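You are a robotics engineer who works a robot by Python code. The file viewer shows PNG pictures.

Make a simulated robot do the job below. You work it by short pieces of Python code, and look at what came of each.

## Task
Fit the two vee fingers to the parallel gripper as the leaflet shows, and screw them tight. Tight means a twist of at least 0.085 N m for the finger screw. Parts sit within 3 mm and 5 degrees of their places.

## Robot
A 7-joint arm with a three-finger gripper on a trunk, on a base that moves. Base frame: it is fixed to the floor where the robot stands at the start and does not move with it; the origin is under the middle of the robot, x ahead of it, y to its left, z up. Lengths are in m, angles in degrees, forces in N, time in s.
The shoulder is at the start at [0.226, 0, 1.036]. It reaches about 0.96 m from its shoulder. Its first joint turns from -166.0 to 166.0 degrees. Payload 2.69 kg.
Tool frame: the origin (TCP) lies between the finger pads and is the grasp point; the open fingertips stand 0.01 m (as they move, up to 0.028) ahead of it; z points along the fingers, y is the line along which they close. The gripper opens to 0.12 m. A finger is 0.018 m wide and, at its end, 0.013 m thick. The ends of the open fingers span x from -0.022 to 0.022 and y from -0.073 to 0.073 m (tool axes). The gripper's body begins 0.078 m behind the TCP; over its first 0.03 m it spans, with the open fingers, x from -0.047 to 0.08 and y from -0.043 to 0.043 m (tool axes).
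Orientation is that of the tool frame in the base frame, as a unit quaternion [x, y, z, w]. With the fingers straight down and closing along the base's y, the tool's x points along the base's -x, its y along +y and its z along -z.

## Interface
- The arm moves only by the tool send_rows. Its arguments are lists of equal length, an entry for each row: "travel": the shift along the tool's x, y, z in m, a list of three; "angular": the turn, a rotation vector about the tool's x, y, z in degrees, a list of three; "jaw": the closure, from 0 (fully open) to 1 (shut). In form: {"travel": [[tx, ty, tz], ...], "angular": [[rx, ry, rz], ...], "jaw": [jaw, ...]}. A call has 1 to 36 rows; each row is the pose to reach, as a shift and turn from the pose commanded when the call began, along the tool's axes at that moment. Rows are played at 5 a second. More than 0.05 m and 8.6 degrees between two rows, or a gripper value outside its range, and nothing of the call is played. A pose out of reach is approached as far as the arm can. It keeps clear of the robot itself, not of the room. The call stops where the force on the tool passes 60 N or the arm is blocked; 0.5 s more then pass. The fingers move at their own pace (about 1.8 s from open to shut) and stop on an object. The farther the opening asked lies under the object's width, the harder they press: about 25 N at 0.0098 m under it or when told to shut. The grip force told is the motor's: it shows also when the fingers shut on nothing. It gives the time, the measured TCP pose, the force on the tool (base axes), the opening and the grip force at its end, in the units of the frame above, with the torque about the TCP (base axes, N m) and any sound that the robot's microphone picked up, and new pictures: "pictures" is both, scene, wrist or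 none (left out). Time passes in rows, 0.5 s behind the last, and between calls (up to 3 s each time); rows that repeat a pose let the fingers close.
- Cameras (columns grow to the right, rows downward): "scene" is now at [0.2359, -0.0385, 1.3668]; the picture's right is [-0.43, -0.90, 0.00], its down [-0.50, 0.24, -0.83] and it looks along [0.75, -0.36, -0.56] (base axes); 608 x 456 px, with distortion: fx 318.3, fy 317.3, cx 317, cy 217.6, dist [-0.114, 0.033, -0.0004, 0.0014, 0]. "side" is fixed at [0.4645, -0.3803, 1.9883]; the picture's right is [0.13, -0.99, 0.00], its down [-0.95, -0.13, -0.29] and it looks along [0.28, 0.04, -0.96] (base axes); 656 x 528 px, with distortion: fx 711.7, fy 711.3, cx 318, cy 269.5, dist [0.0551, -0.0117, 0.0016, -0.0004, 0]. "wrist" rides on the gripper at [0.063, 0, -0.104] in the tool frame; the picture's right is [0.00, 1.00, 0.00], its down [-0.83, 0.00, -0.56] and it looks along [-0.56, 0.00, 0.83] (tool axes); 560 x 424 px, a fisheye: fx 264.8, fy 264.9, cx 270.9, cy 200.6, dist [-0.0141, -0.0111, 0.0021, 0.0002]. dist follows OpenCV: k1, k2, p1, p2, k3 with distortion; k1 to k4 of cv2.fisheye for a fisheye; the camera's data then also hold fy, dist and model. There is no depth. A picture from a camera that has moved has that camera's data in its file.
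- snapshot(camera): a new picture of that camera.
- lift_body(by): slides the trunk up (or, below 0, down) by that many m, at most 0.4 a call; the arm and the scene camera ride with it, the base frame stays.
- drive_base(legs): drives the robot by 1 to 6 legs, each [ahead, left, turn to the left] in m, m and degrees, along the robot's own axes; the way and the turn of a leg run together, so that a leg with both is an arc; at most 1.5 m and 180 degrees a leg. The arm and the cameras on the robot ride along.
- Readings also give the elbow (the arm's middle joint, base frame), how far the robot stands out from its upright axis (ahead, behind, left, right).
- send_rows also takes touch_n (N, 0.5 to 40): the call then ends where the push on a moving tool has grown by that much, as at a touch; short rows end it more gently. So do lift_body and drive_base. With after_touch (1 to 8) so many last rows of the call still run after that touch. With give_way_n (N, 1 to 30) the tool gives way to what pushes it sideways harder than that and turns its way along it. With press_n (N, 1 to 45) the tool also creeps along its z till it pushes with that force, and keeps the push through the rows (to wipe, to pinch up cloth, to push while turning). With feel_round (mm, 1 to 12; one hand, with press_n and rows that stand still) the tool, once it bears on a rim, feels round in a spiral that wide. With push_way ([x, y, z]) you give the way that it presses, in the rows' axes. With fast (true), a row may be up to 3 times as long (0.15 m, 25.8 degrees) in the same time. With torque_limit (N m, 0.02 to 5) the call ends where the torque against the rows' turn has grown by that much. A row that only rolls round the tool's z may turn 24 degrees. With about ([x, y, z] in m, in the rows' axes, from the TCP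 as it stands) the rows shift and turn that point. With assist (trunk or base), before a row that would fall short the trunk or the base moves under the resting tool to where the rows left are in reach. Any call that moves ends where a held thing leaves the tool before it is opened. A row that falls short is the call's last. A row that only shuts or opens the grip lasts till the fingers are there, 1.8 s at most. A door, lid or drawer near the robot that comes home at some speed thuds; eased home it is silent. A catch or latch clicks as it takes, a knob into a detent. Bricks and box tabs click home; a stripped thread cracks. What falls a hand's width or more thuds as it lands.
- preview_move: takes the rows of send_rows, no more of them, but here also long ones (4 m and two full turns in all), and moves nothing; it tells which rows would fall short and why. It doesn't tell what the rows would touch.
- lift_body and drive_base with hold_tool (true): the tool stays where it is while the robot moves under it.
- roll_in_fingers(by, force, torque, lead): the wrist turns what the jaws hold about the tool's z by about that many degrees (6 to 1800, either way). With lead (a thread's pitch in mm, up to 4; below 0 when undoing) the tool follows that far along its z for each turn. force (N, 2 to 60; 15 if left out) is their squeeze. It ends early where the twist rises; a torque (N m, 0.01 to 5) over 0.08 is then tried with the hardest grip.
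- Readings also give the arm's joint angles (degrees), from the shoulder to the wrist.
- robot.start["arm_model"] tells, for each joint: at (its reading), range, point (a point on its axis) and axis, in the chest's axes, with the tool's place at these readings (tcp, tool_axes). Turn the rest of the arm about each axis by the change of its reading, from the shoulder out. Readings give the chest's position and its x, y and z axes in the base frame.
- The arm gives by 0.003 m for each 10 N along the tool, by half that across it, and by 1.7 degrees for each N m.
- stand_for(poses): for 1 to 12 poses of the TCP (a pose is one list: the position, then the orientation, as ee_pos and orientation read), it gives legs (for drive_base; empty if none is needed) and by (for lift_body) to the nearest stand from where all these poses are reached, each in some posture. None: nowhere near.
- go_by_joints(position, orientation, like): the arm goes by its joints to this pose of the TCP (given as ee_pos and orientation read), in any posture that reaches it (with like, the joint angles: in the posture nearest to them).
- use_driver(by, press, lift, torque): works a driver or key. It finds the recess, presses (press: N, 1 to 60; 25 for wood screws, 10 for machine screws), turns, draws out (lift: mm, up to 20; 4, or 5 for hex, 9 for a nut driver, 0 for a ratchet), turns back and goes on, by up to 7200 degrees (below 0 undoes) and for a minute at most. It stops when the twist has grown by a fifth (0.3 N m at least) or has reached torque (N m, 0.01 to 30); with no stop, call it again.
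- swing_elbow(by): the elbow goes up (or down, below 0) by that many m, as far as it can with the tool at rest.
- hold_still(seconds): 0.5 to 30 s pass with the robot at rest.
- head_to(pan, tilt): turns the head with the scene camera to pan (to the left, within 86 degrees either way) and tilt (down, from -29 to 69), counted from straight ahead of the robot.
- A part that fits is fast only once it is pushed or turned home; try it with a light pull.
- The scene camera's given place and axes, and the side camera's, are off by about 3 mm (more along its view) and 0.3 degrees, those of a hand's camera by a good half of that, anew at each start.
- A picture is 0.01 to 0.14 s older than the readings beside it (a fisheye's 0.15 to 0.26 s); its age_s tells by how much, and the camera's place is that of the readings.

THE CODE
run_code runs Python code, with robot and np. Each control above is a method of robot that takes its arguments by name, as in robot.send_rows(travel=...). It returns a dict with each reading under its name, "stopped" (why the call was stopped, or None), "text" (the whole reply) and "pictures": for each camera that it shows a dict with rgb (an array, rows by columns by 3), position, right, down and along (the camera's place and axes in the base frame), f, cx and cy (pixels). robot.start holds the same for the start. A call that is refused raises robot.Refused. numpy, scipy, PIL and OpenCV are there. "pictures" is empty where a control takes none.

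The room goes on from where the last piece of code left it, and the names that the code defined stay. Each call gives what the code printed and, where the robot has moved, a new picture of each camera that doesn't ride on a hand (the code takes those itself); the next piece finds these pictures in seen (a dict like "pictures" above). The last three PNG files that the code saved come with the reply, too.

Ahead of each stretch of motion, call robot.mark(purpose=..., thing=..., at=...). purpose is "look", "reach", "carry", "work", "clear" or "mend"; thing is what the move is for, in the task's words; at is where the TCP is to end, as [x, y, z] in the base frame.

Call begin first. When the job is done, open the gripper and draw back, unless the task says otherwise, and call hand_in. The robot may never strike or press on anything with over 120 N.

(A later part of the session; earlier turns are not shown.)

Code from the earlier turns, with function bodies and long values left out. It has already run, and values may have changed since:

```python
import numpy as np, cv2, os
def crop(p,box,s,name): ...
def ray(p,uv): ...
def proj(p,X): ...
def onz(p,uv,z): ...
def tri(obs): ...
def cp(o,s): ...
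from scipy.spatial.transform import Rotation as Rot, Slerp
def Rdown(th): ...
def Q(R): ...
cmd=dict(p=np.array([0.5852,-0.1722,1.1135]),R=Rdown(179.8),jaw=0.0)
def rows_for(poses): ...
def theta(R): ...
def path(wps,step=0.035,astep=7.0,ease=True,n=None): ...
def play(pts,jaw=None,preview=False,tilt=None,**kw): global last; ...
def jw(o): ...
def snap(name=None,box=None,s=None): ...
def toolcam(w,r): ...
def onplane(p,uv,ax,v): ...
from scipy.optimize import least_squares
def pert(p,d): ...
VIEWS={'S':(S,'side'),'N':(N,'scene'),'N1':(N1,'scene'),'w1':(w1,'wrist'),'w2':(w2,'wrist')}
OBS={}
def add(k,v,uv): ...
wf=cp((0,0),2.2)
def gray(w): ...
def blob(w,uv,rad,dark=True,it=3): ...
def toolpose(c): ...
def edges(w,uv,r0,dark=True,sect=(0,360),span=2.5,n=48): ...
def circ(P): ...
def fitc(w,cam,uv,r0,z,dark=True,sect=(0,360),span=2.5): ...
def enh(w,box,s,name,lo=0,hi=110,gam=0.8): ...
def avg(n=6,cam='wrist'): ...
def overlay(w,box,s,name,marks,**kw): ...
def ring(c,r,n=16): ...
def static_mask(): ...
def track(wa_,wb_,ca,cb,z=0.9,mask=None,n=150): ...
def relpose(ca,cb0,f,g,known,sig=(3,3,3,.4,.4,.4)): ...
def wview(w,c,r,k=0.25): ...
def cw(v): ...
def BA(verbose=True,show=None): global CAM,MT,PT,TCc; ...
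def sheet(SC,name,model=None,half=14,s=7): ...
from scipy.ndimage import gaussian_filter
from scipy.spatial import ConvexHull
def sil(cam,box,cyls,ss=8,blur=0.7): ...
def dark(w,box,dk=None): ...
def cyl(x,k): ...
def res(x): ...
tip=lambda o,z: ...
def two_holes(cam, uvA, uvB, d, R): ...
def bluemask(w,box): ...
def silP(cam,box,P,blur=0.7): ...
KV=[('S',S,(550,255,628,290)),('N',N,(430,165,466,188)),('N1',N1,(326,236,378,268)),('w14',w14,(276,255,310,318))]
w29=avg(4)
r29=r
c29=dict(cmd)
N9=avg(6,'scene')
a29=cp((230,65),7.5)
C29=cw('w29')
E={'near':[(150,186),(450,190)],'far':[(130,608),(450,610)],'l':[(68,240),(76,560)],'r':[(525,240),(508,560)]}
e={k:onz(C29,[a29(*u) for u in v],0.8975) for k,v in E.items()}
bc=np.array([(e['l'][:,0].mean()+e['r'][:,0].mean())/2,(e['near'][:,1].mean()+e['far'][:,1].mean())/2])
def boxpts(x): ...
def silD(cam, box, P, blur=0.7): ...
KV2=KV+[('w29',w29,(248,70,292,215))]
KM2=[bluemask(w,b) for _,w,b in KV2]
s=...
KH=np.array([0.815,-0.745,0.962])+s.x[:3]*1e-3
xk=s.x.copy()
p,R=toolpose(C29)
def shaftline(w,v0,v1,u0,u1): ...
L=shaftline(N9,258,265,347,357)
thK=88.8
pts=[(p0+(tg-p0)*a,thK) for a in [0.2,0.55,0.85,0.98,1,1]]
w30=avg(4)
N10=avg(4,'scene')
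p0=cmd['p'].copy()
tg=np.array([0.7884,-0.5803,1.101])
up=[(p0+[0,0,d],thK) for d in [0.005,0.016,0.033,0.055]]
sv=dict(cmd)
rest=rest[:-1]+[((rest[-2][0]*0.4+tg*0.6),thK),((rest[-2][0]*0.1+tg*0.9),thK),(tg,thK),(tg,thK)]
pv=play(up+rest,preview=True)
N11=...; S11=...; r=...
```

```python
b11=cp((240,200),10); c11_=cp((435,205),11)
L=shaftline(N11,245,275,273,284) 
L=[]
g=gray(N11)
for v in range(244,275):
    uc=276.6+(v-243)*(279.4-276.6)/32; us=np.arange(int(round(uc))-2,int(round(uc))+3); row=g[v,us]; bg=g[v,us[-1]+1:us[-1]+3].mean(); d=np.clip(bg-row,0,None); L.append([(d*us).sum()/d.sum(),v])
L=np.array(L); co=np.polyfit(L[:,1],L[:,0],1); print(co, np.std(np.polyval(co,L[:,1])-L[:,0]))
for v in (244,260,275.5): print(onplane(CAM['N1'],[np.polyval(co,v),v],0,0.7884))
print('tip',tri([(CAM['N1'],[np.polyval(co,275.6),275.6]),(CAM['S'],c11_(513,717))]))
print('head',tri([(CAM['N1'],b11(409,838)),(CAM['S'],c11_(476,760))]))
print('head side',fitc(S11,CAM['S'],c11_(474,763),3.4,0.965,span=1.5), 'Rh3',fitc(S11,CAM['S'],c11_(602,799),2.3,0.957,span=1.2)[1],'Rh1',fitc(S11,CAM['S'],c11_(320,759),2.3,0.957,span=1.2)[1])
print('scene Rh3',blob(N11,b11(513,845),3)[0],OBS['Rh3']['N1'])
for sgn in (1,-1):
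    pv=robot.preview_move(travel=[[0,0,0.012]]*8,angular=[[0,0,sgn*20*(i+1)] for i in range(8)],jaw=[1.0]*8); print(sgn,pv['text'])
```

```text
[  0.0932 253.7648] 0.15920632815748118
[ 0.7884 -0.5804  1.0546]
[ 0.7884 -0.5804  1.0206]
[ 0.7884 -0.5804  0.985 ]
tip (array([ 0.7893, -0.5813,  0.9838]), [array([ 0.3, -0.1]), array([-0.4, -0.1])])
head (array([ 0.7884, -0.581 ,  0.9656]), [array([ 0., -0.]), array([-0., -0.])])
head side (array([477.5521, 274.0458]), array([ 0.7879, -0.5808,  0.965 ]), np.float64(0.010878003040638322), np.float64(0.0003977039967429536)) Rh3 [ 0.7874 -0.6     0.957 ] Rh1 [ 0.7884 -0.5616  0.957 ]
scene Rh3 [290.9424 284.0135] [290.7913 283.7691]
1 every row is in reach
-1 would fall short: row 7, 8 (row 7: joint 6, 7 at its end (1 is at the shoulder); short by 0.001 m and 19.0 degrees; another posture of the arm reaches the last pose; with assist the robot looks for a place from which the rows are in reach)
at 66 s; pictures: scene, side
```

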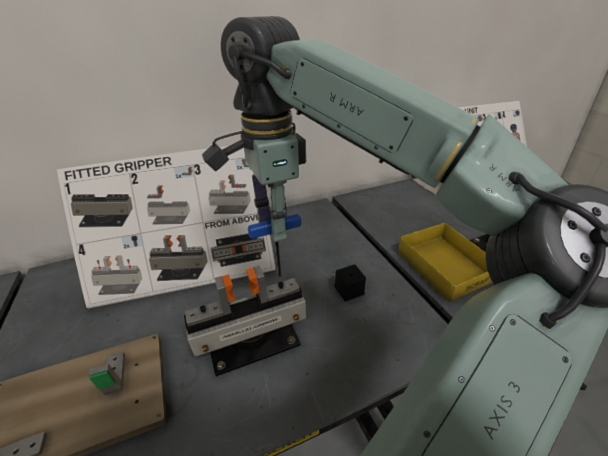

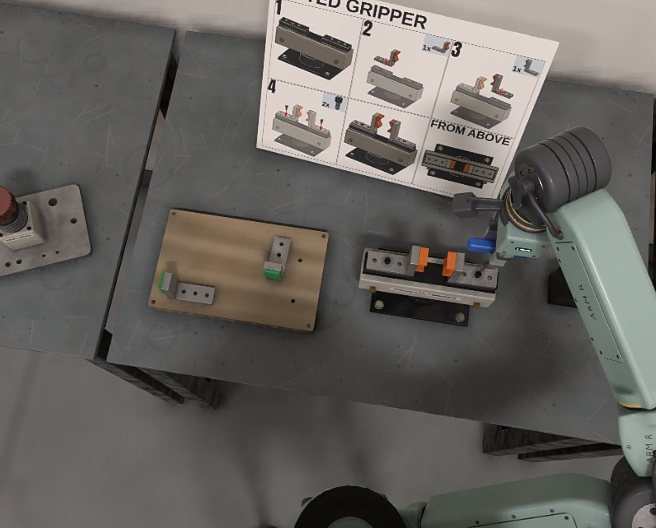

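```python
p0=cmd['p'].copy(); tg=p0+[-0.0004,-0.0002,-0.013]
robot.mark(purpose="carry",thing="hex key",at=tg.tolist())
r=play([(p0+(tg-p0)*a,thK) for a in [0.35,0.75,0.95,1]],pictures='none')
N12=avg(8,'scene'); S12=avg(8,'side'); w32=avg(3); r32=r; c32=dict(cmd)
enh(N12,(255,235,305,305),14,'b.png',hi=170,gam=0.8); enh(S12,(455,245,505,290),16,'c.png',hi=200,gam=0.8)
def shaftfit(w,u0,v0,u1,v1):
    g=gray(w); L=[]
    for v in range(v0,v1):
        uc=u0+(v-v0)*(u1-u0)/(v1-v0); us=np.arange(int(round(uc))-2,int(round(uc))+3); row=g[v,us]; bg=g[v,us[-1]+1:us[-1]+3].mean(); d=np.clip(bg-row,0,None); L.append([(d*us).sum()/d.sum(),v])
    L=np.array(L); return np.polyfit(L[:,1],L[:,0],1)
co=shaftfit(N12,277.3,251,279.8,276)
for v in (251,265,281): print(onplane(CAM['N1'],[np.polyval(co,v),v],0,0.7884))
```

```text
t 67.2 ee [0.7878, -0.5799, 1.0898] err mm [-0.2  0.6  1.8] rot err [0.   0.   0.07] F [0.8, -0.3, -0.3] M [-0.02, -0.02, 0.0] open 0.016 grip 24.4 q [79.5, 114.1, -64.1, 102.2, -59.5, 107.7, -56.0]
[ 0.7884 -0.58    1.0402]
[ 0.7884 -0.5803  1.0095]
[ 0.7884 -0.5805  0.9716]
at 67 s; pictures: scene, side, b.png, c.png
```

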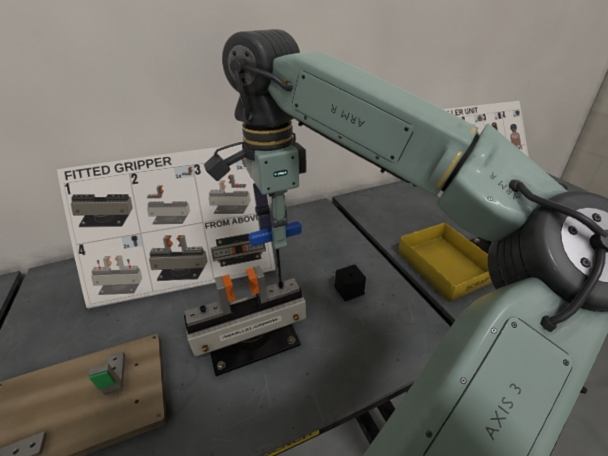

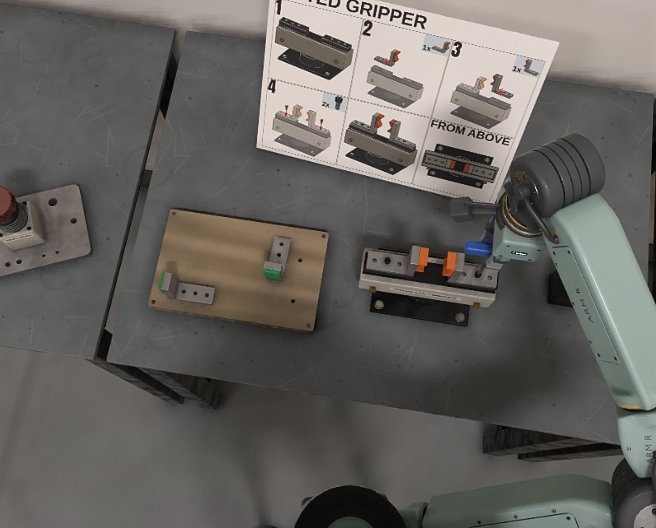

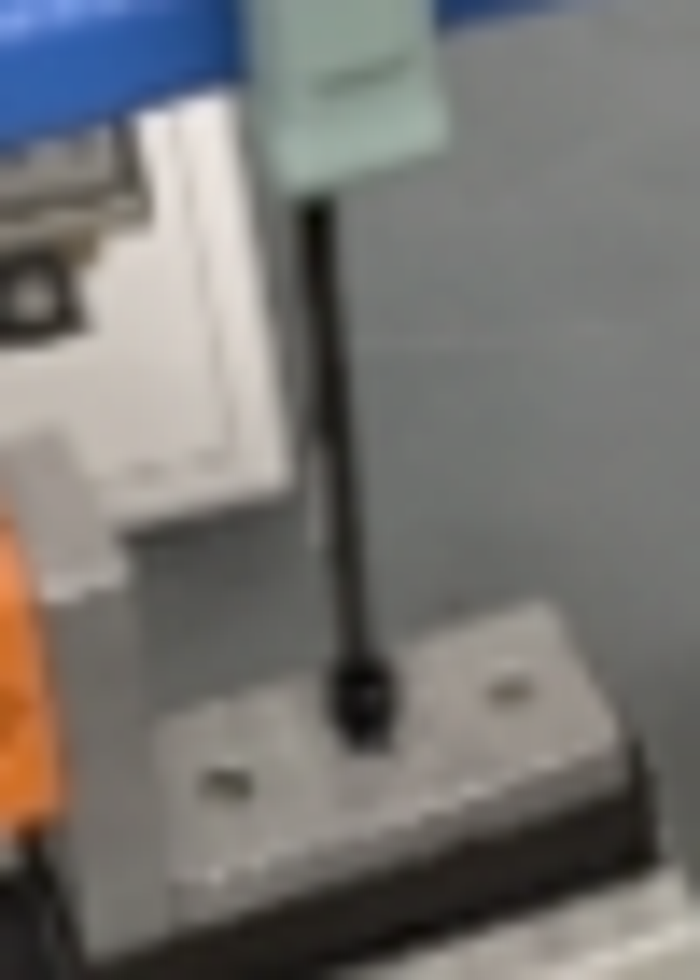

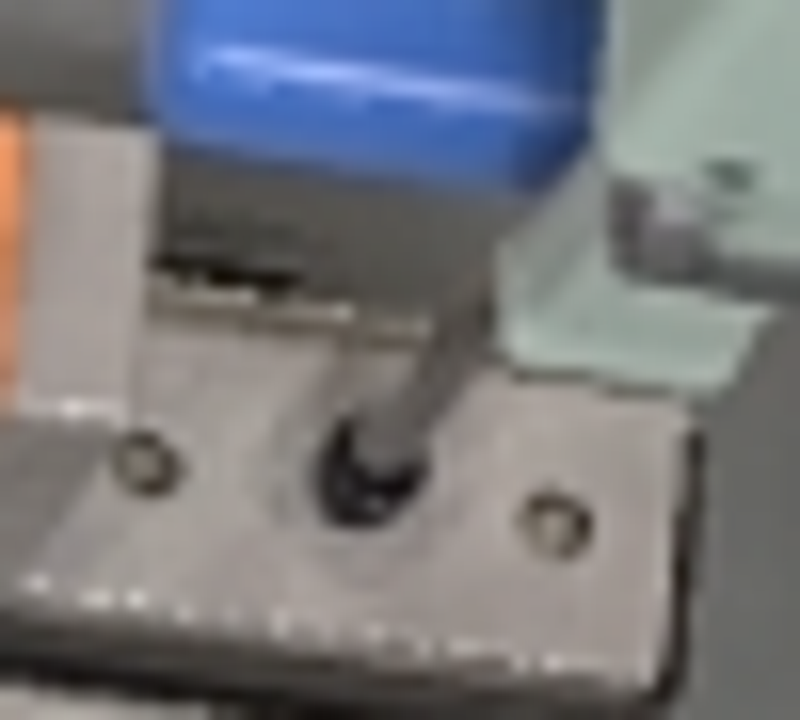

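```python
print(onz(CAM['S'],cp((455,245),16)(384,447),0.9715))
robot.mark(purpose="work",thing="right finger screw",at=[0.788,-0.5805,1.076])
r=robot.use_driver(by=2700,press=10,lift=5,torque=0.15); last=r; print(r['text'])
N13=avg(8,'scene'); S13=avg(8,'side'); w33=avg(3)
enh(N13,(255,235,305,305),14,'b.png',hi=170,gam=0.8); enh(S13,(455,245,505,290),16,'c.png',hi=200,gam=0.8); crop(w33,(0,0,560,424),2.2,'a.png')
```

```text
[ 0.7884 -0.5808  0.9715]
time_s: 86.7
ee_pos: [0.788, -0.5819, 1.0816]
orientation: [0.327, 0.945, 0.0, 0.003]
ft_force: [0.0, -0.4, -0.4]
moment: [-0.01, -0.01, 0.0]
opening: 0.016
grip_force: 24.7
joint angles: [80.9, 116.1, -66.3, 103.2, -58.4, 104.5, -110.2]
elbow: [0.4788, -0.7377, 1.2085]
the upper arm leant on something, up to 62 N
trunk travel left (down, up): [-0.615, -0.001]
robot x, y, heading: [0.1731, -0.4261, -0.2]
stands out: [0.666, 0.306, 0.306, 0.384]
chest position: [0.2982, -0.4266, 1.0367]
chest axes: [[1.0, -0.0038, -0.0001], [0.0038, 1.0, 0.0001], [0.0001, -0.0001, 1.0]]
head pan, tilt: [-25.7, 33.9]
hardest press of base, trunk or arm so far: 62 N
stops so far: 1
stopped: the arm was blocked; the commanded pose is now the measured one
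turned: 0.0
at 87 s; hardest press of base, trunk or arm so far: 62 N; pictures: scene, side, b.png, c.png, a.png
```

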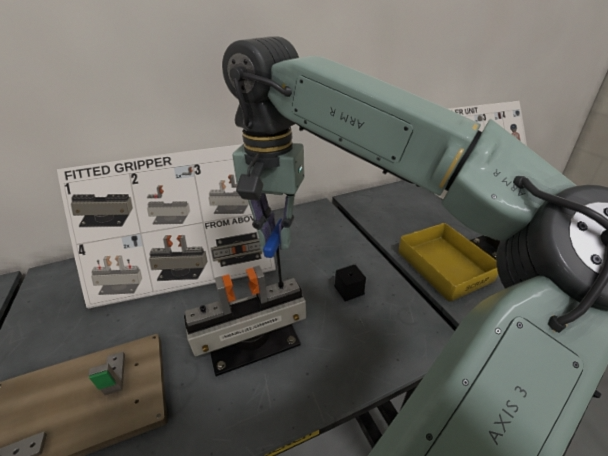

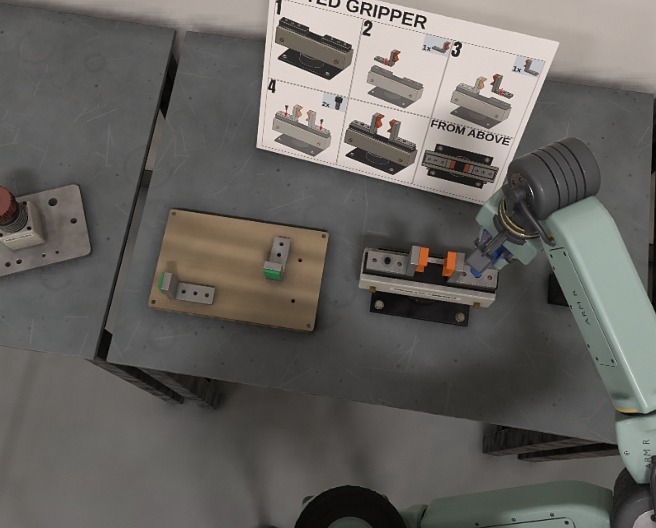

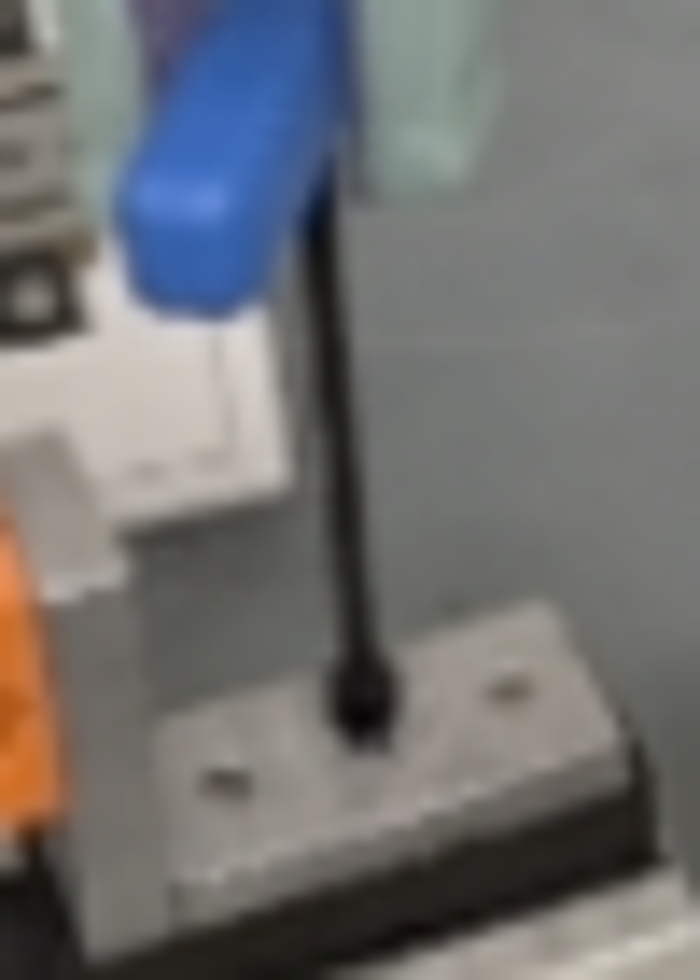

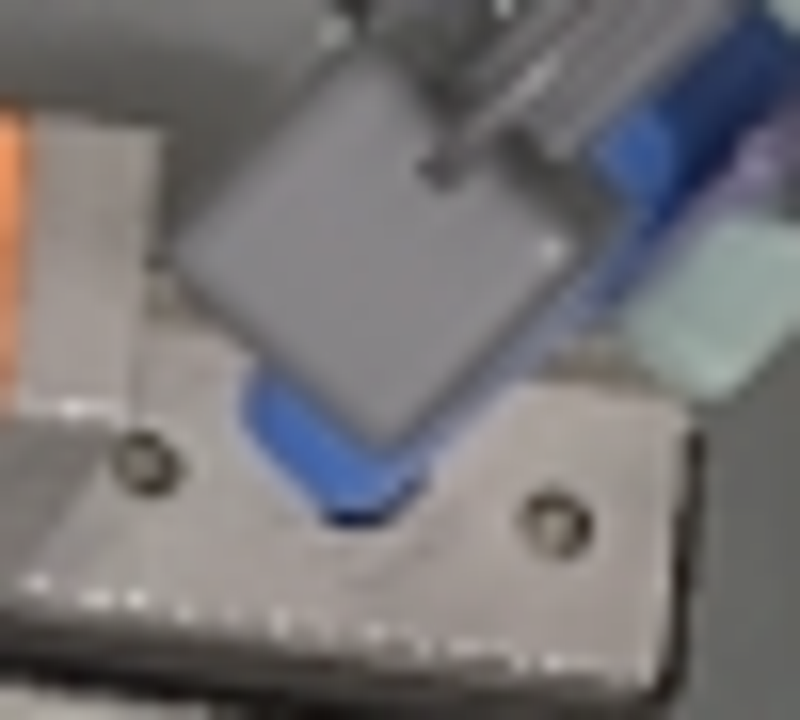

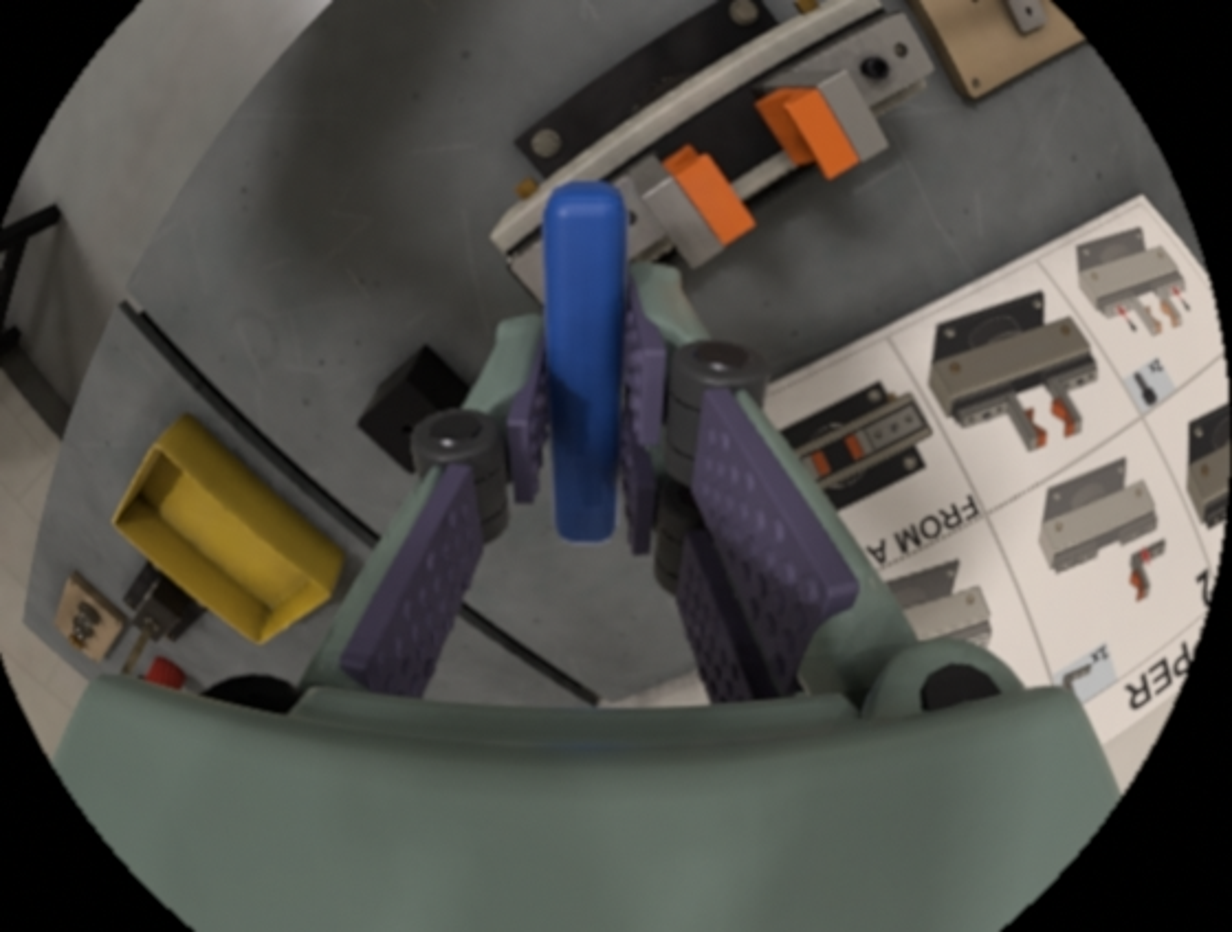

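```python
robot.mark(purpose="look",thing="own upper arm",at=last['ee_pos'])
h=robot.head_to(pan=-60,tilt=69); print(h['text'])
H1=h['pictures']['scene']; crop(H1,(0,0,608,456),2,'a.png')
```

```text
time_s: 88.1
ee_pos: [0.7881, -0.5819, 1.0821]
orientation: [0.324, 0.946, -0.002, 0.003]
ft_force: [0.0, -1.4, -0.4]
moment: [-0.01, -0.01, 0.02]
opening: 0.016
grip_force: 25.1
joint angles: [80.8, 116.1, -66.2, 103.1, -58.5, 104.6, -110.3]
elbow: [0.4777, -0.738, 1.2071]
trunk travel left (down, up): [-0.615, -0.001]
robot x, y, heading: [0.1731, -0.4261, -0.2]
stands out: [0.666, 0.306, 0.306, 0.384]
chest position: [0.2982, -0.4266, 1.0367]
chest axes: [[1.0, -0.0039, 0.0], [0.0039, 1.0, 0.0], [0.0, 0.0, 1.0]]
head pan, tilt: [-59.9, 68.8]
hardest press of base, trunk or arm so far: 62 N
stops so far: 1
at 88 s; hardest press of base, trunk or arm so far: 62 N; pictures: scene, side, a.png
```

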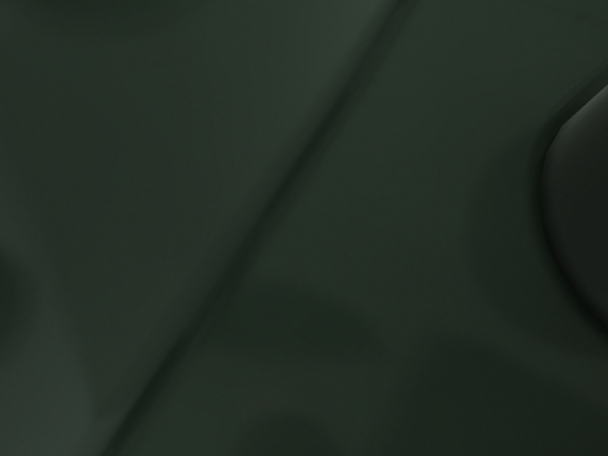

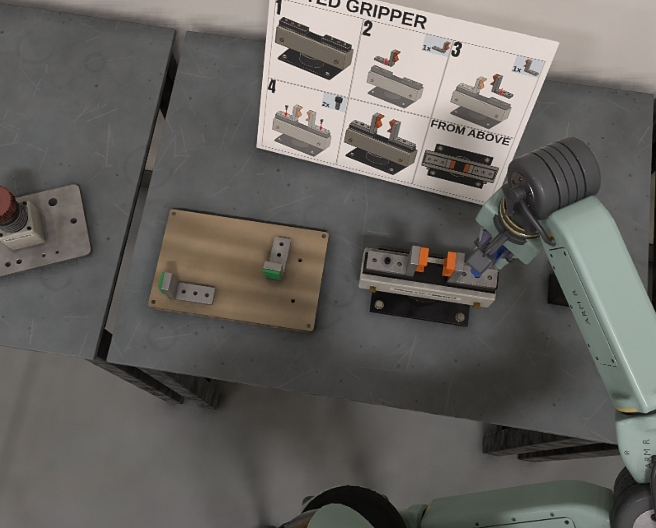

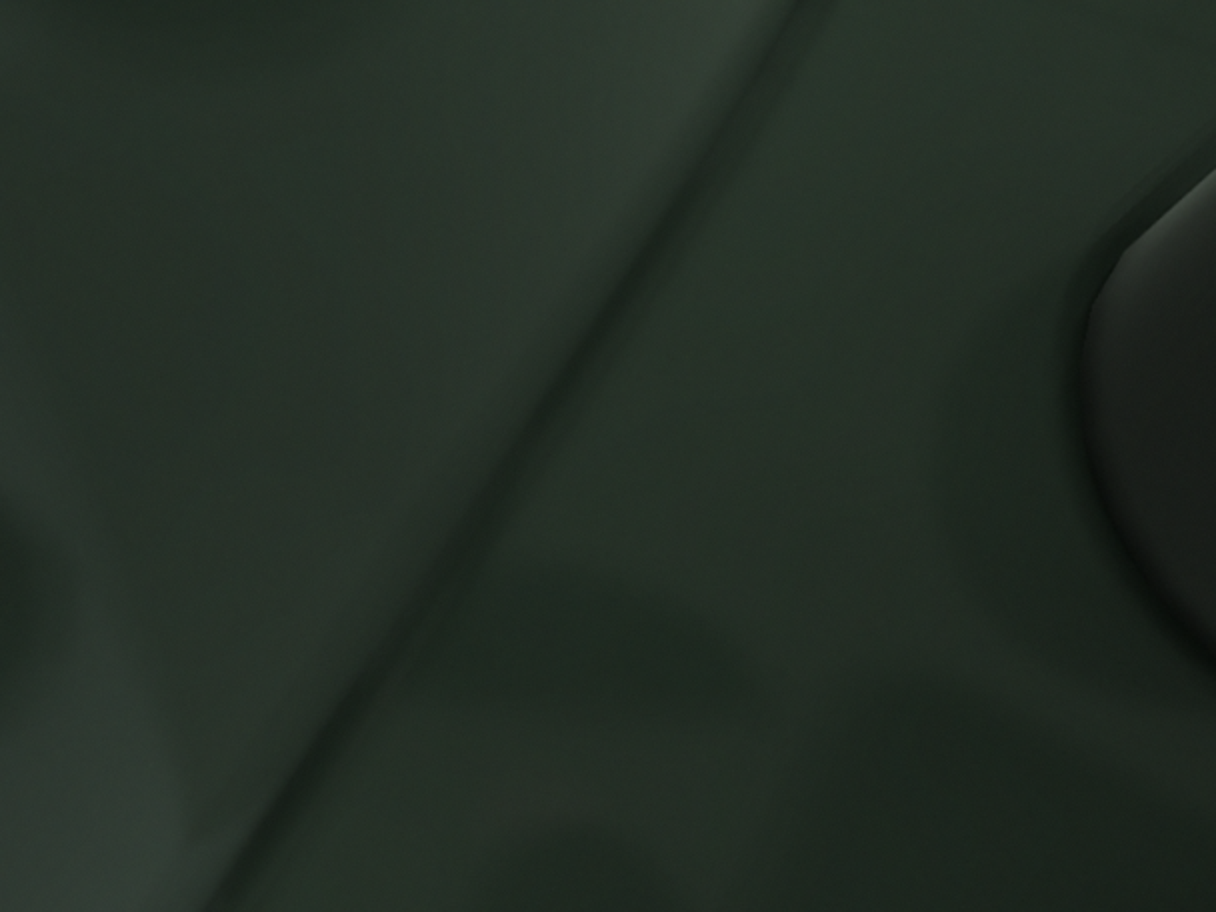

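```python
robot.mark(purpose="mend",thing="hex key",at=[0.788,-0.581,1.092])
h=robot.swing_elbow(by=-0.018); print(h['text'])
Rm=Rot.from_quat([0.3255,0.9455,-0.001,0.003]).as_matrix()
cmd.update(p=np.array([0.788,-0.5812,1.080]),R=Rm,th=theta(Rm),jaw=1.0); print(cmd['th'])
p0=cmd['p'].copy()
pts=[(p0+[0,0,d],cmd['th']) for d in [0.004,0.009,0.012]]
pv=play(pts,preview=True)
if 'every row is in reach' in pv['text']:
    r=play(pts,pictures='none'); print(r['text'])
```

```text
time_s: 88.9
ee_pos: [0.7886, -0.5811, 1.0844]
orientation: [0.324, 0.946, -0.002, 0.003]
ft_force: [-0.1, -0.1, -1.2]
moment: [0.01, -0.03, -0.03]
opening: 0.016
grip_force: 25.1
joint angles: [79.5, 113.6, -64.5, 103.1, -60.3, 107.1, -108.9]
elbow: [0.4878, -0.7396, 1.1947]
trunk travel left (down, up): [-0.615, -0.001]
robot x, y, heading: [0.1731, -0.4261, -0.2]
stands out: [0.666, 0.306, 0.306, 0.387]
chest position: [0.2982, -0.4274, 1.0385]
chest axes: [[1.0, -0.0039, 0.0001], [0.0039, 1.0, -0.0001], [-0.0001, 0.0001, 1.0]]
head pan, tilt: [-59.9, 68.8]
hardest press of base, trunk or arm so far: 62 N
stops so far: 1
142.00668045463058
every row is in reach
t 89.7 ee [0.787, -0.5803, 1.0951] err mm [-1.   0.9  3.1] rot err [-0.33 -0.25  0.18] F [0.2, 0.0, -0.7] M [-0.02, 0.0, 0.03] open 0.016 grip 24.7 q [79.2, 114.4, -63.6, 101.7, -59.5, 108.1, -109.1]
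time_s: 89.7
ee_pos: [0.787, -0.5803, 1.0951]
orientation: [0.324, 0.946, -0.002, 0.003]
ft_force: [0.2, 0.0, -0.7]
moment: [-0.02, 0.0, 0.03]
opening: 0.016
grip_force: 24.7
joint angles: [79.2, 114.4, -63.6, 101.7, -59.5, 108.1, -109.1]
elbow: [0.4889, -0.7386, 1.2021]
joints allow a turn about the tool's z of: [0.0, -60.0]
trunk travel left (down, up): [-0.615, -0.001]
robot x, y, heading: [0.1731, -0.4261, -0.2]
stands out: [0.665, 0.306, 0.306, 0.385]
chest position: [0.2983, -0.4275, 1.0385]
chest axes: [[1.0, -0.0039, 0.0], [0.0039, 1.0, 0.0], [0.0, 0.0, 1.0]]
head pan, tilt: [-59.9, 68.8]
hardest press of base, trunk or arm so far: 62 N
stops so far: 1
at 90 s; hardest press of base, trunk or arm so far: 62 N; pictures: scene, side
```

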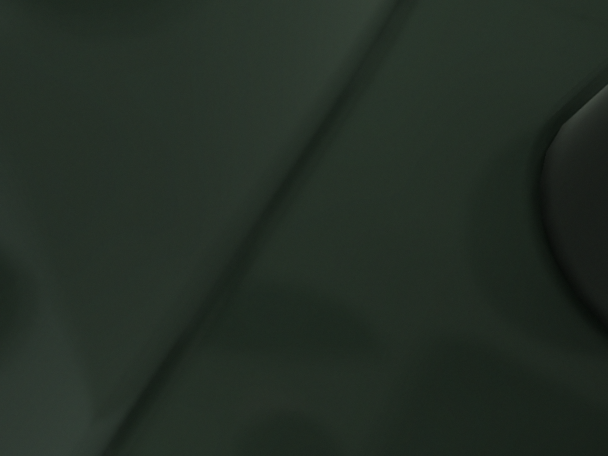

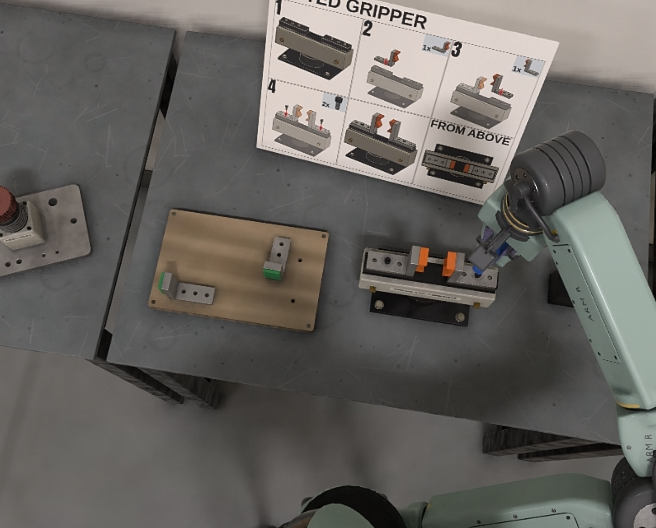

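```python
AM=robot.start['arm_model']
def FK(q):
    T_=np.eye(4); pts=[]
    for i in range(7):
        a=np.array(AM['axis'][i],float); a/=np.linalg.norm(a); p=np.array(AM['point'][i]); pts.append(T_[:3,:3]@p+T_[:3,3])
        R=Rot.from_rotvec(a*np.radians(q[i]-AM['at'][i])).as_matrix(); M=np.eye(4); M[:3,:3]=R; M[:3,3]=p-R@p; T_=T_@M
    return T_[:3,:3]@np.array(AM['tcp'])+T_[:3,3],T_[:3,:3]@np.array(AM['tool_axes']).T,pts
def IK(base,p,th,q2,q0):
    Rb=Rot.from_euler('z',base[2],degrees=True).as_matrix(); ch=np.array([base[0],base[1],1.0367])+Rb@[0.1256,0,0]
    pc=Rb.T@(np.array(p)-ch); Rc=Rb.T@Rdown(th)
    def f(q):
        a,R,_=FK(q); return np.r_[(a-pc)*1e3,np.degrees(Rot.from_matrix(R@Rc.T).as_rotvec()),q[1]-q2]
    s=least_squares(f,q0); return np.round(s.x,1),round(s.cost,3)
q0=last['joint angles']
for base in [(0.1731,-0.4261,-0.2),(0.1731,-0.4261,-35),(0.1731,-0.4261,-45),(0.1731,-0.4261,-55)]:
    print(base)
    for n,p,th,q2 in [('R',[0.788,-0.581,1.08],89,116),('L',[0.792,-0.445,1.08],89,116),('over',[0.79,-0.51,1.142],89,121),('key',[0.814,-0.744,0.97],89,106),('keyup',[0.814,-0.744,1.05],89,112)]:
        print('  ',n,*IK(base,p,th,q2,q0))
```

```text
(0.1731, -0.4261, -0.2)
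   R [ 81.  116.  -66.4 103.1 -58.3 104.5 -57.4] 0.0
   L [ 65.  116.  -63.9 107.5 -56.4 104.2 -36.3] 0.0
   over [ 72.2 121.  -61.3  98.  -53.  109.6 -48.7] 0.0
   key [ 85.6 106.  -80.3  92.4 -73.4  98.6 -79.7] 0.0
   keyup [ 83.6 112.  -75.8  85.  -68.6 105.  -82.2] 0.0
(0.1731, -0.4261, -35)
   R [ 26.5 116.  -67.6 100.8 -59.2 104.7 -40.3] 0.0
   L [  6.6 116.  -69.3  97.5 -60.5 105.  -24.3] 0.0
   over [ 14.8 121.  -65.2  91.7 -56.  110.2 -33.9] 0.0
   key [ 39.4 106.  -78.6  98.9 -72.2  98.3 -61.5] 0.0
   keyup [ 37.8 112.  -73.5  91.6 -66.8 104.7 -63.9] 0.0
(0.1731, -0.4261, -45)
   R [  9.4 116.  -70.   96.1 -61.  105.1 -38.7] 0.0
   L [-10.3 116.  -72.3  90.9 -62.7 105.4 -24.9] 0.0
   over [ -2.6 121.  -68.4  85.8 -58.4 110.6 -33.6] 0.0
   key [ 23.6 106.  -79.4  96.  -72.8  98.5 -58.8] 0.0
   keyup [ 21.8 112.  -74.6  88.6 -67.6 104.8 -61.2] 0.0
(0.1731, -0.4261, -55)
   R [ -7.6 116.  -72.9  89.6 -63.1 105.5 -39.1] 0.0
   L [-27.1 116.  -75.8  82.7 -65.  105.9 -27.4] 0.0
   over [-20.  121.  -72.2  78.2 -61.1 111.2 -35.3] 0.0
   key [  7.2 106.  -80.7  91.  -73.6  98.7 -57.6] 0.0
   keyup [  5.2 112.  -76.3  83.5 -68.9 105.1 -60.2] 0.0
at 90 s; hardest press of base, trunk or arm so far: 62 N; pictures: none, as the robot has not moved
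```

```python
robot.mark(purpose="mend",thing="hex key",at=[0.788,-0.581,1.092])
r=robot.drive_base(legs=[[0,0,-45]],hold_tool=True); last=r; print(r['text'])
h=robot.head_to(pan=48,tilt=38); print(h['text'])
N14=avg(8,'scene'); S14=avg(8,'side'); w34=avg(4); r34=h
u=proj(pert(N14,MT['scene']),[0.788,-0.581,0.99]); print(u)
enh(N14,(int(u[0])-45,int(u[1])-70,int(u[0])+45,int(u[1])+50),9,'b.png',hi=170,gam=0.8); crop(w34,(0,0,560,424),2.2,'a.png')
```

```text
time_s: 96.4
ee_pos: [0.7874, -0.5793, 1.0982]
orientation: [0.325, 0.946, -0.001, 0.001]
ft_force: [0.0, -0.5, -0.2]
moment: [0.03, -0.01, 0.01]
opening: 0.016
grip_force: 25.1
joint angles: [11.1, 123.9, -74.6, 94.1, -54.5, 100.3, -96.0]
elbow: [0.5242, -0.8119, 1.2448]
trunk travel left (down, up): [-0.615, -0.002]
robot x, y, heading: [0.1724, -0.4281, -44.8]
stands out: [0.61, 0.306, 0.373, 0.306]
chest position: [0.2618, -0.5167, 1.0372]
chest axes: [[0.707, -0.7072, 0.0], [0.7072, 0.707, 0.0], [0.0, 0.0, 1.0]]
head pan, tilt: [-59.9, 68.8]
hardest press of base, trunk or arm so far: 62 N
stops so far: 1
time_s: 98.7
ee_pos: [0.7874, -0.5792, 1.0983]
orientation: [0.324, 0.946, 0.001, 0.001]
ft_force: [0.1, 0.1, -0.7]
moment: [0.0, 0.03, 0.0]
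opening: 0.016
grip_force: 25.2
joint angles: [11.1, 123.9, -74.6, 94.2, -54.5, 100.3, -96.0]
elbow: [0.5242, -0.8119, 1.2448]
trunk travel left (down, up): [-0.615, -0.002]
robot x, y, heading: [0.1724, -0.4281, -44.8]
stands out: [0.609, 0.306, 0.373, 0.306]
chest position: [0.2618, -0.5166, 1.0372]
chest axes: [[0.7071, -0.7071, 0.0], [0.7071, 0.7071, 0.0], [0.0, 0.0, 1.0]]
head pan, tilt: [48.0, 38.0]
hardest press of base, trunk or arm so far: 62 N
stops so far: 1
[356.2344 239.1963]
at 99 s; hardest press of base, trunk or arm so far: 62 N; pictures: scene, side, b.png, a.png
```

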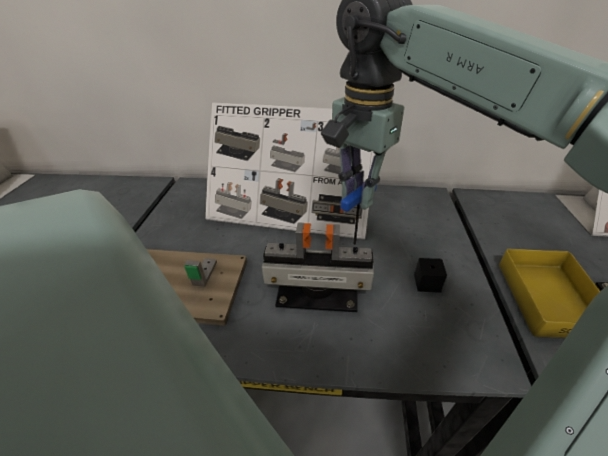

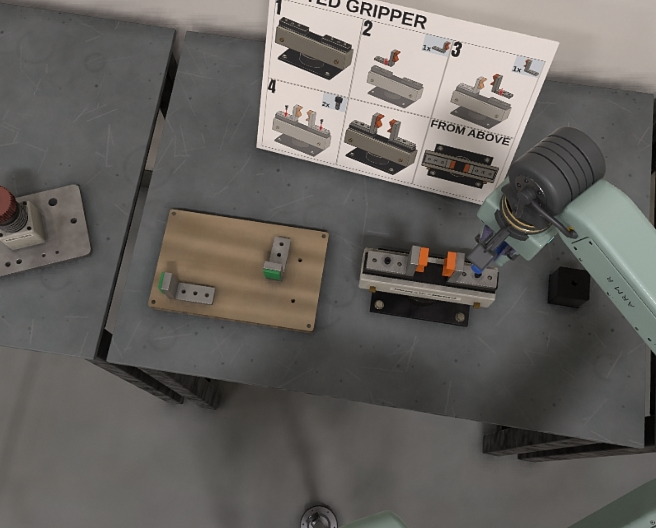

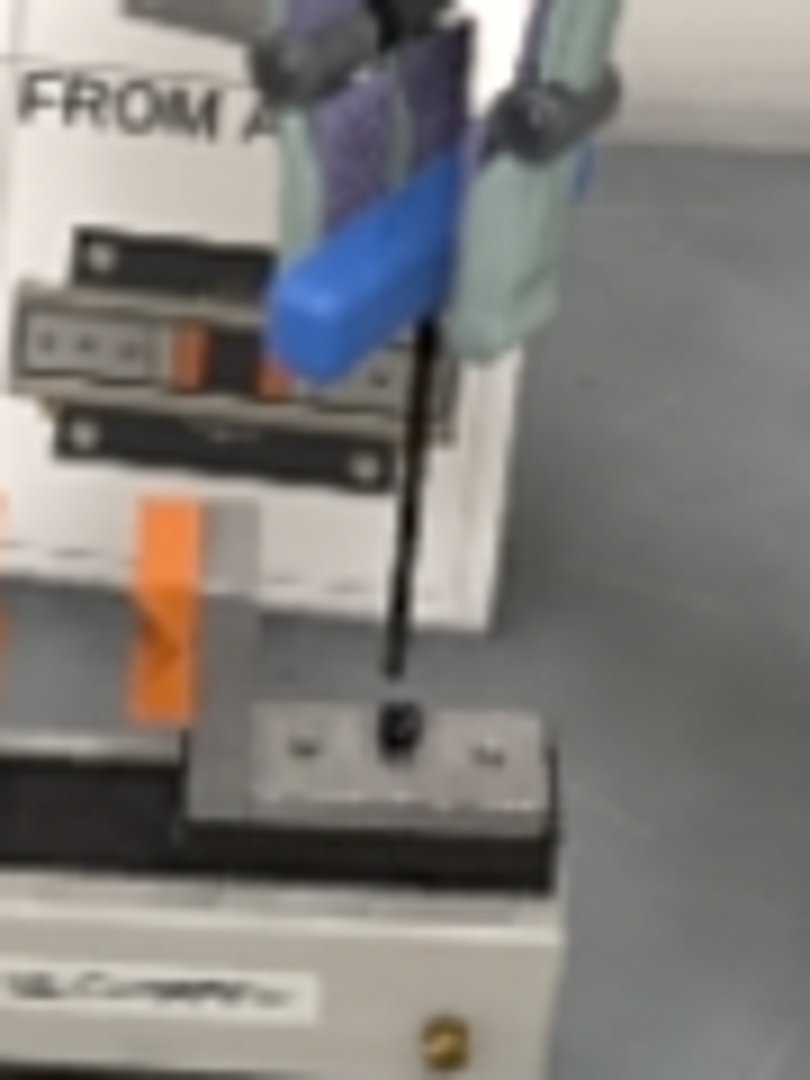

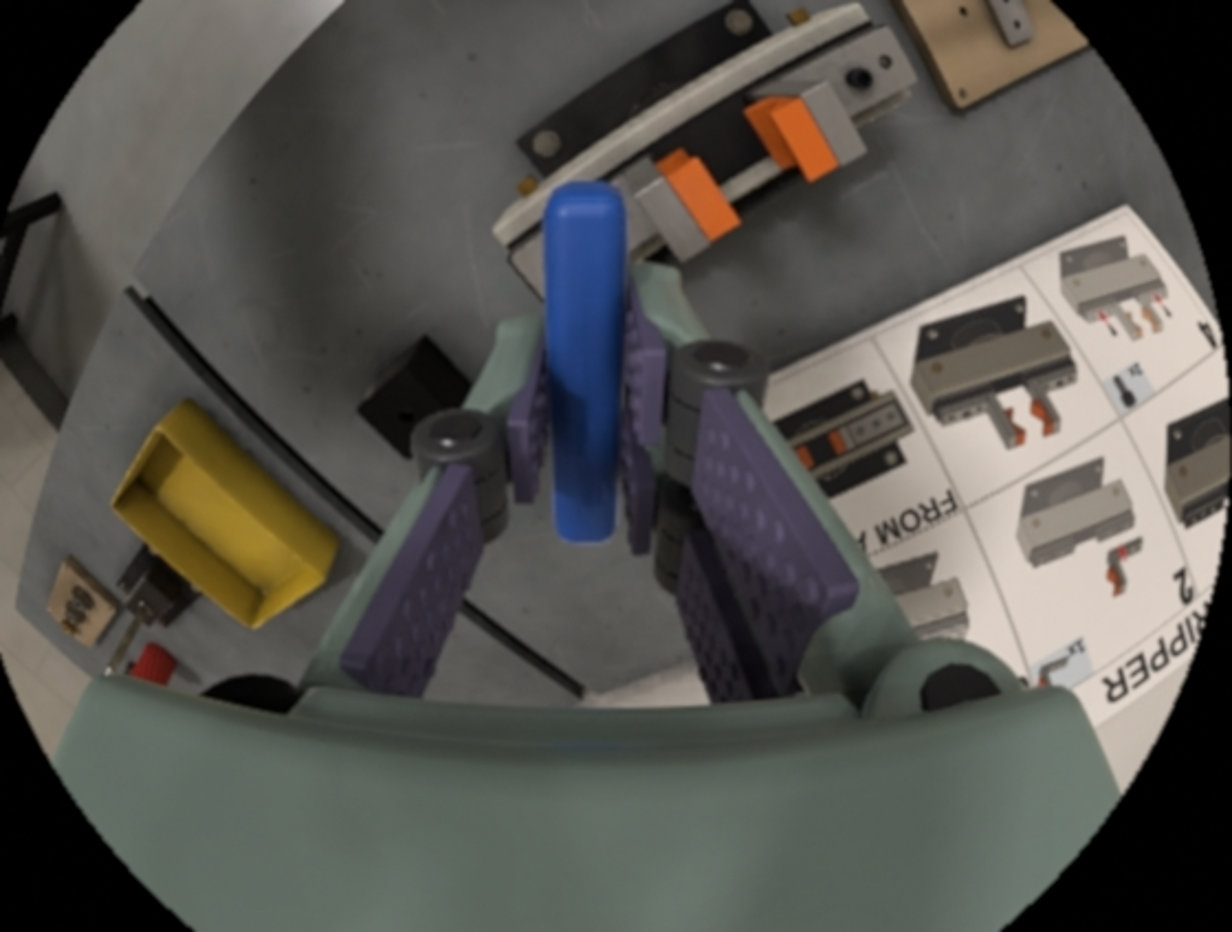

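```python
def pnp(cam0,pairs,sig=(3,3,3,.3,.3,.3),px=0.3):
    X=np.array([p for p,_ in pairs]); U=np.array([u for _,u in pairs])
    s=least_squares(lambda x:np.r_[((proj(pert(cam0,x),X)-U)/px).ravel(),x/np.array(sig)],np.zeros(6),loss='soft_l1',f_scale=1.5)
    print('pnp',np.round(s.x,2),'res',np.round(s.fun[:-6]*px,1)); return pert(cam0,s.x)
c34=pert(w34,MT['wrist'])
keys=['boltL','boltR','Lh3','trayNR','trayFR','Lo_n','Lo_f','Lt_n','Lt_f','blkA','blkB','blkC','blkB0','keyhole']
overlay(w34,(225,0,450,130),5.5,'a.png',[(proj(c34,[PT[k] for k in keys]),'red')],hi=200,gam=0.8)
cN=pert(N14,MT['scene'])
keysN=['boltL','boltR','Lh3','Lh1','Rh3','trayNR','trayFR','blkA','blkB','blkC','blkD','keyhole']
overlay(N14,(255,215,455,320),6.5,'b.png',[(proj(cN,[PT[k] for k in keysN]),'red')],hi=200,gam=0.8)
```

```text
at 99 s; hardest press of base, trunk or arm so far: 62 N; pictures: a.png, b.png
```

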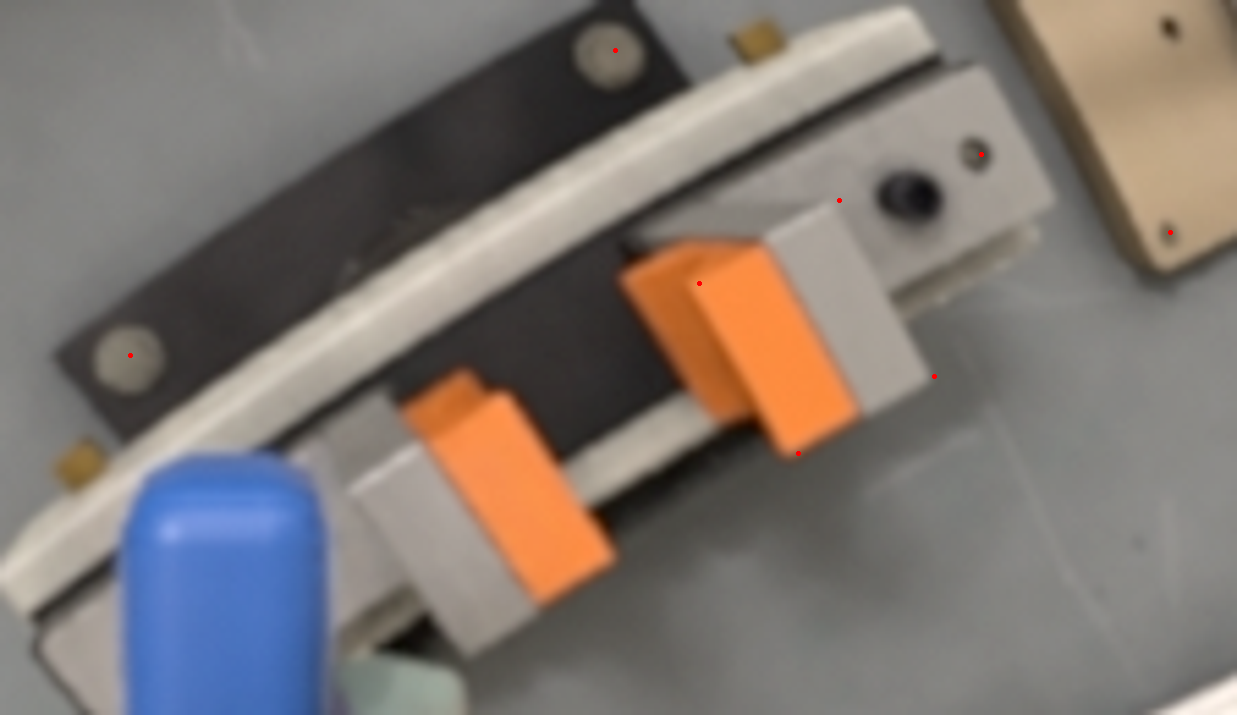

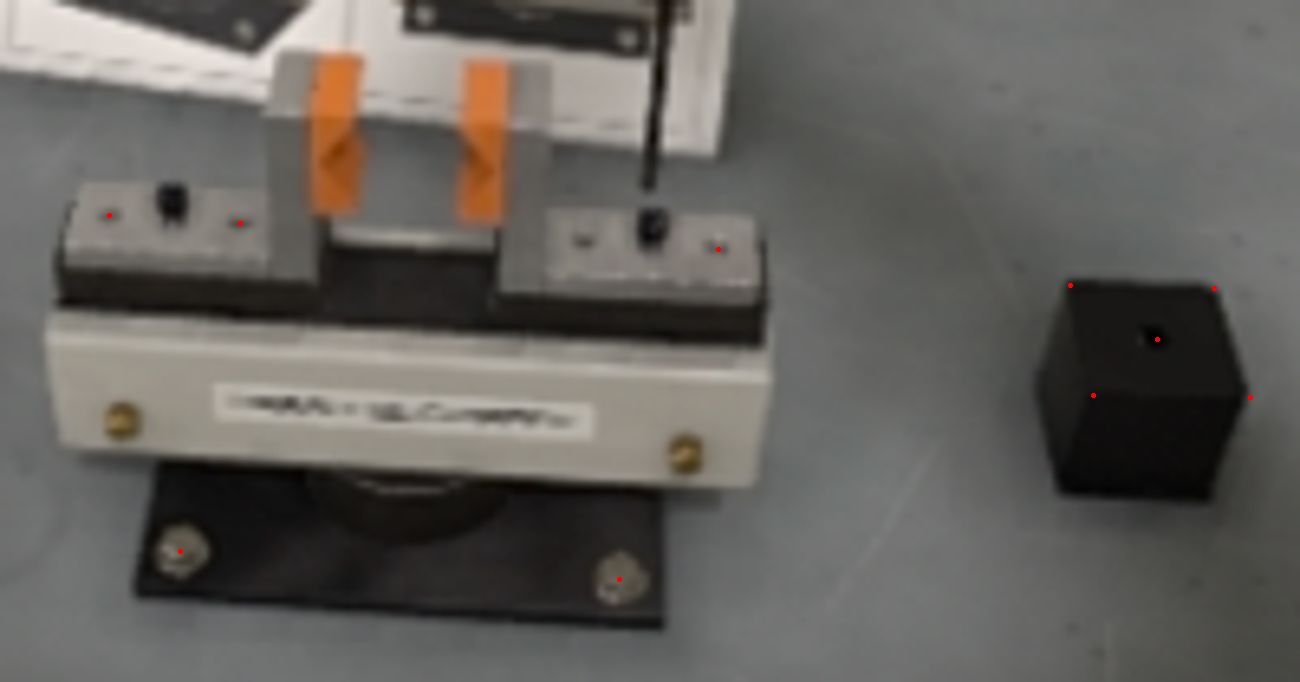

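```python
a34=cp((225,0),5.5); b14=cp((255,215),6.5)
C34=pnp(c34,[(PT['boltL'],a34(609,55)),(PT['boltR'],a34(129,359)),(PT['Lh3'],a34(976,154)),(PT['trayFR'],a34(1168,233)),(PT['Lo_f'],a34(790,459)),(PT['Lo_n'],a34(690,287)),(PT['Lt_f'],a34(930,380)),(PT['Lt_n'],a34(831,203)),(PT['keyhole'],wf(407,415))])
p,R=toolpose(C34); print(p,theta(R),R[:,2],'tip',p+R@[0,0,0.1175])
CN2=pnp(cN,[(PT['Lh3'],b14(109,215)),(PT['Lh1'],b14(238,223)),(PT['Rh3'],b14(716,247)),(PT['boltL'],b14(181,550)),(PT['boltR'],b14(620,578)),(PT['keyhole'],b14(1152,337))])
print('tip scene',onplane(CN2,b14(648,187),0,0.788),'head',onplane(CN2,b14(654,219),0,0.7882))
tipnow=p+R@[0,0,0.1175]; ts=onplane(CN2,b14(648,187),0,tipnow[0]); tipnow=(tipnow+ts)/2
HR=np.array([0.7882,-0.5809,0.9656])
Rm=Rot.from_rotvec(0.5*Rot.from_matrix(R@Rot.from_quat([0.3245,0.946,0,0.001]).as_matrix().T).as_rotvec()).as_matrix()@Rot.from_quat([0.3245,0.946,0,0.001]).as_matrix()
cmd.update(p=tipnow-Rm@[0,0,0.1175],R=Rm,th=theta(Rm)); print(cmd)
tg=HR+[0,0,0.1175+0.006]
robot.mark(purpose="mend",thing="hex key",at=tg.tolist())
h=robot.swing_elbow(by=-0.04); print(h['joint angles'],h['ee_pos'])
pts=path([(tg,92.)],astep=8.0)
r=play(pts,pictures='none'); print(r['text'])
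N15=avg(8,'scene'); S15=avg(8,'side'); w35=avg(3)
enh(N15,(335,205,380,270),14,'b.png',hi=170,gam=0.8); enh(S15,(455,245,505,290),16,'c.png',hi=200,gam=0.8)
```

```text
pnp [ 1.18 -0.17 -1.54 -0.06 -0.18  0.02] res [ 0.5 -0.5  0.1 -0.2 -0.1  0.3 -0.  -0.   0.  -0.4  0.2  0.2 -0.7 -0.1
 -0.   0.2 -0.2  0.9]
[ 0.7888 -0.5787  1.0961] 141.93726335605209 [-0.0002 -0.0046 -1.    ] tip [ 0.7888 -0.5792  0.9786]
pnp [-0.52  0.34 -1.7   0.02  0.1   0.14] res [ 0.   0.1  0.2 -0.  -0.   0.1 -0.1  0.  -0.3 -0.2  0.3 -0. ]
tip scene [ 0.788  -0.579   0.9792] head [ 0.7882 -0.5816  0.9669]
{'p': array([ 0.7887, -0.5788,  1.096 ]), 'R': array([[-0.7884,  0.6152,  0.0008],
       [ 0.6152,  0.7884, -0.0026],
       [-0.0023, -0.0015, -1.    ]]), 'jaw': 1.0, 'th': np.float64(142.03543077474583)}
[8.0, 116.1, -68.2, 93.9, -61.1, 107.5, -91.5] [0.7896, -0.58, 1.0981]
t 101.6 ee [0.7882, -0.5819, 1.0922] err mm [ 0.  -1.   3.1] rot err [ 0.16  0.   -0.06] F [0.3, 0.3, -0.5] M [0.0, -0.01, 0.03] open 0.016 grip 24.9 q [9.1, 117.0, -69.7, 94.7, -60.1, 105.6, -42.2]
time_s: 101.6
ee_pos: [0.7882, -0.5819, 1.0922]
orientation: [0.695, 0.719, 0.001, -0.001]
ft_force: [0.3, 0.3, -0.5]
moment: [0.0, -0.01, 0.03]
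opening: 0.016
grip_force: 24.9
joint angles: [9.1, 117.0, -69.7, 94.7, -60.1, 105.6, -42.2]
elbow: [0.545, -0.8218, 1.2115]
joints allow a turn about the tool's z of: [210.0, -130.0]
trunk travel left (down, up): [-0.615, -0.002]
robot x, y, heading: [0.1724, -0.4281, -44.8]
stands out: [0.624, 0.306, 0.394, 0.306]
chest position: [0.2619, -0.5166, 1.0374]
chest axes: [[0.7071, -0.7071, -0.0001], [0.7071, 0.7071, -0.0001], [0.0001, 0.0, 1.0]]
head pan, tilt: [48.0, 38.0]
hardest press of base, trunk or arm so far: 62 N
stops so far: 1
at 102 s; hardest press of base, trunk or arm so far: 62 N; pictures: scene, side, b.png, c.png
```

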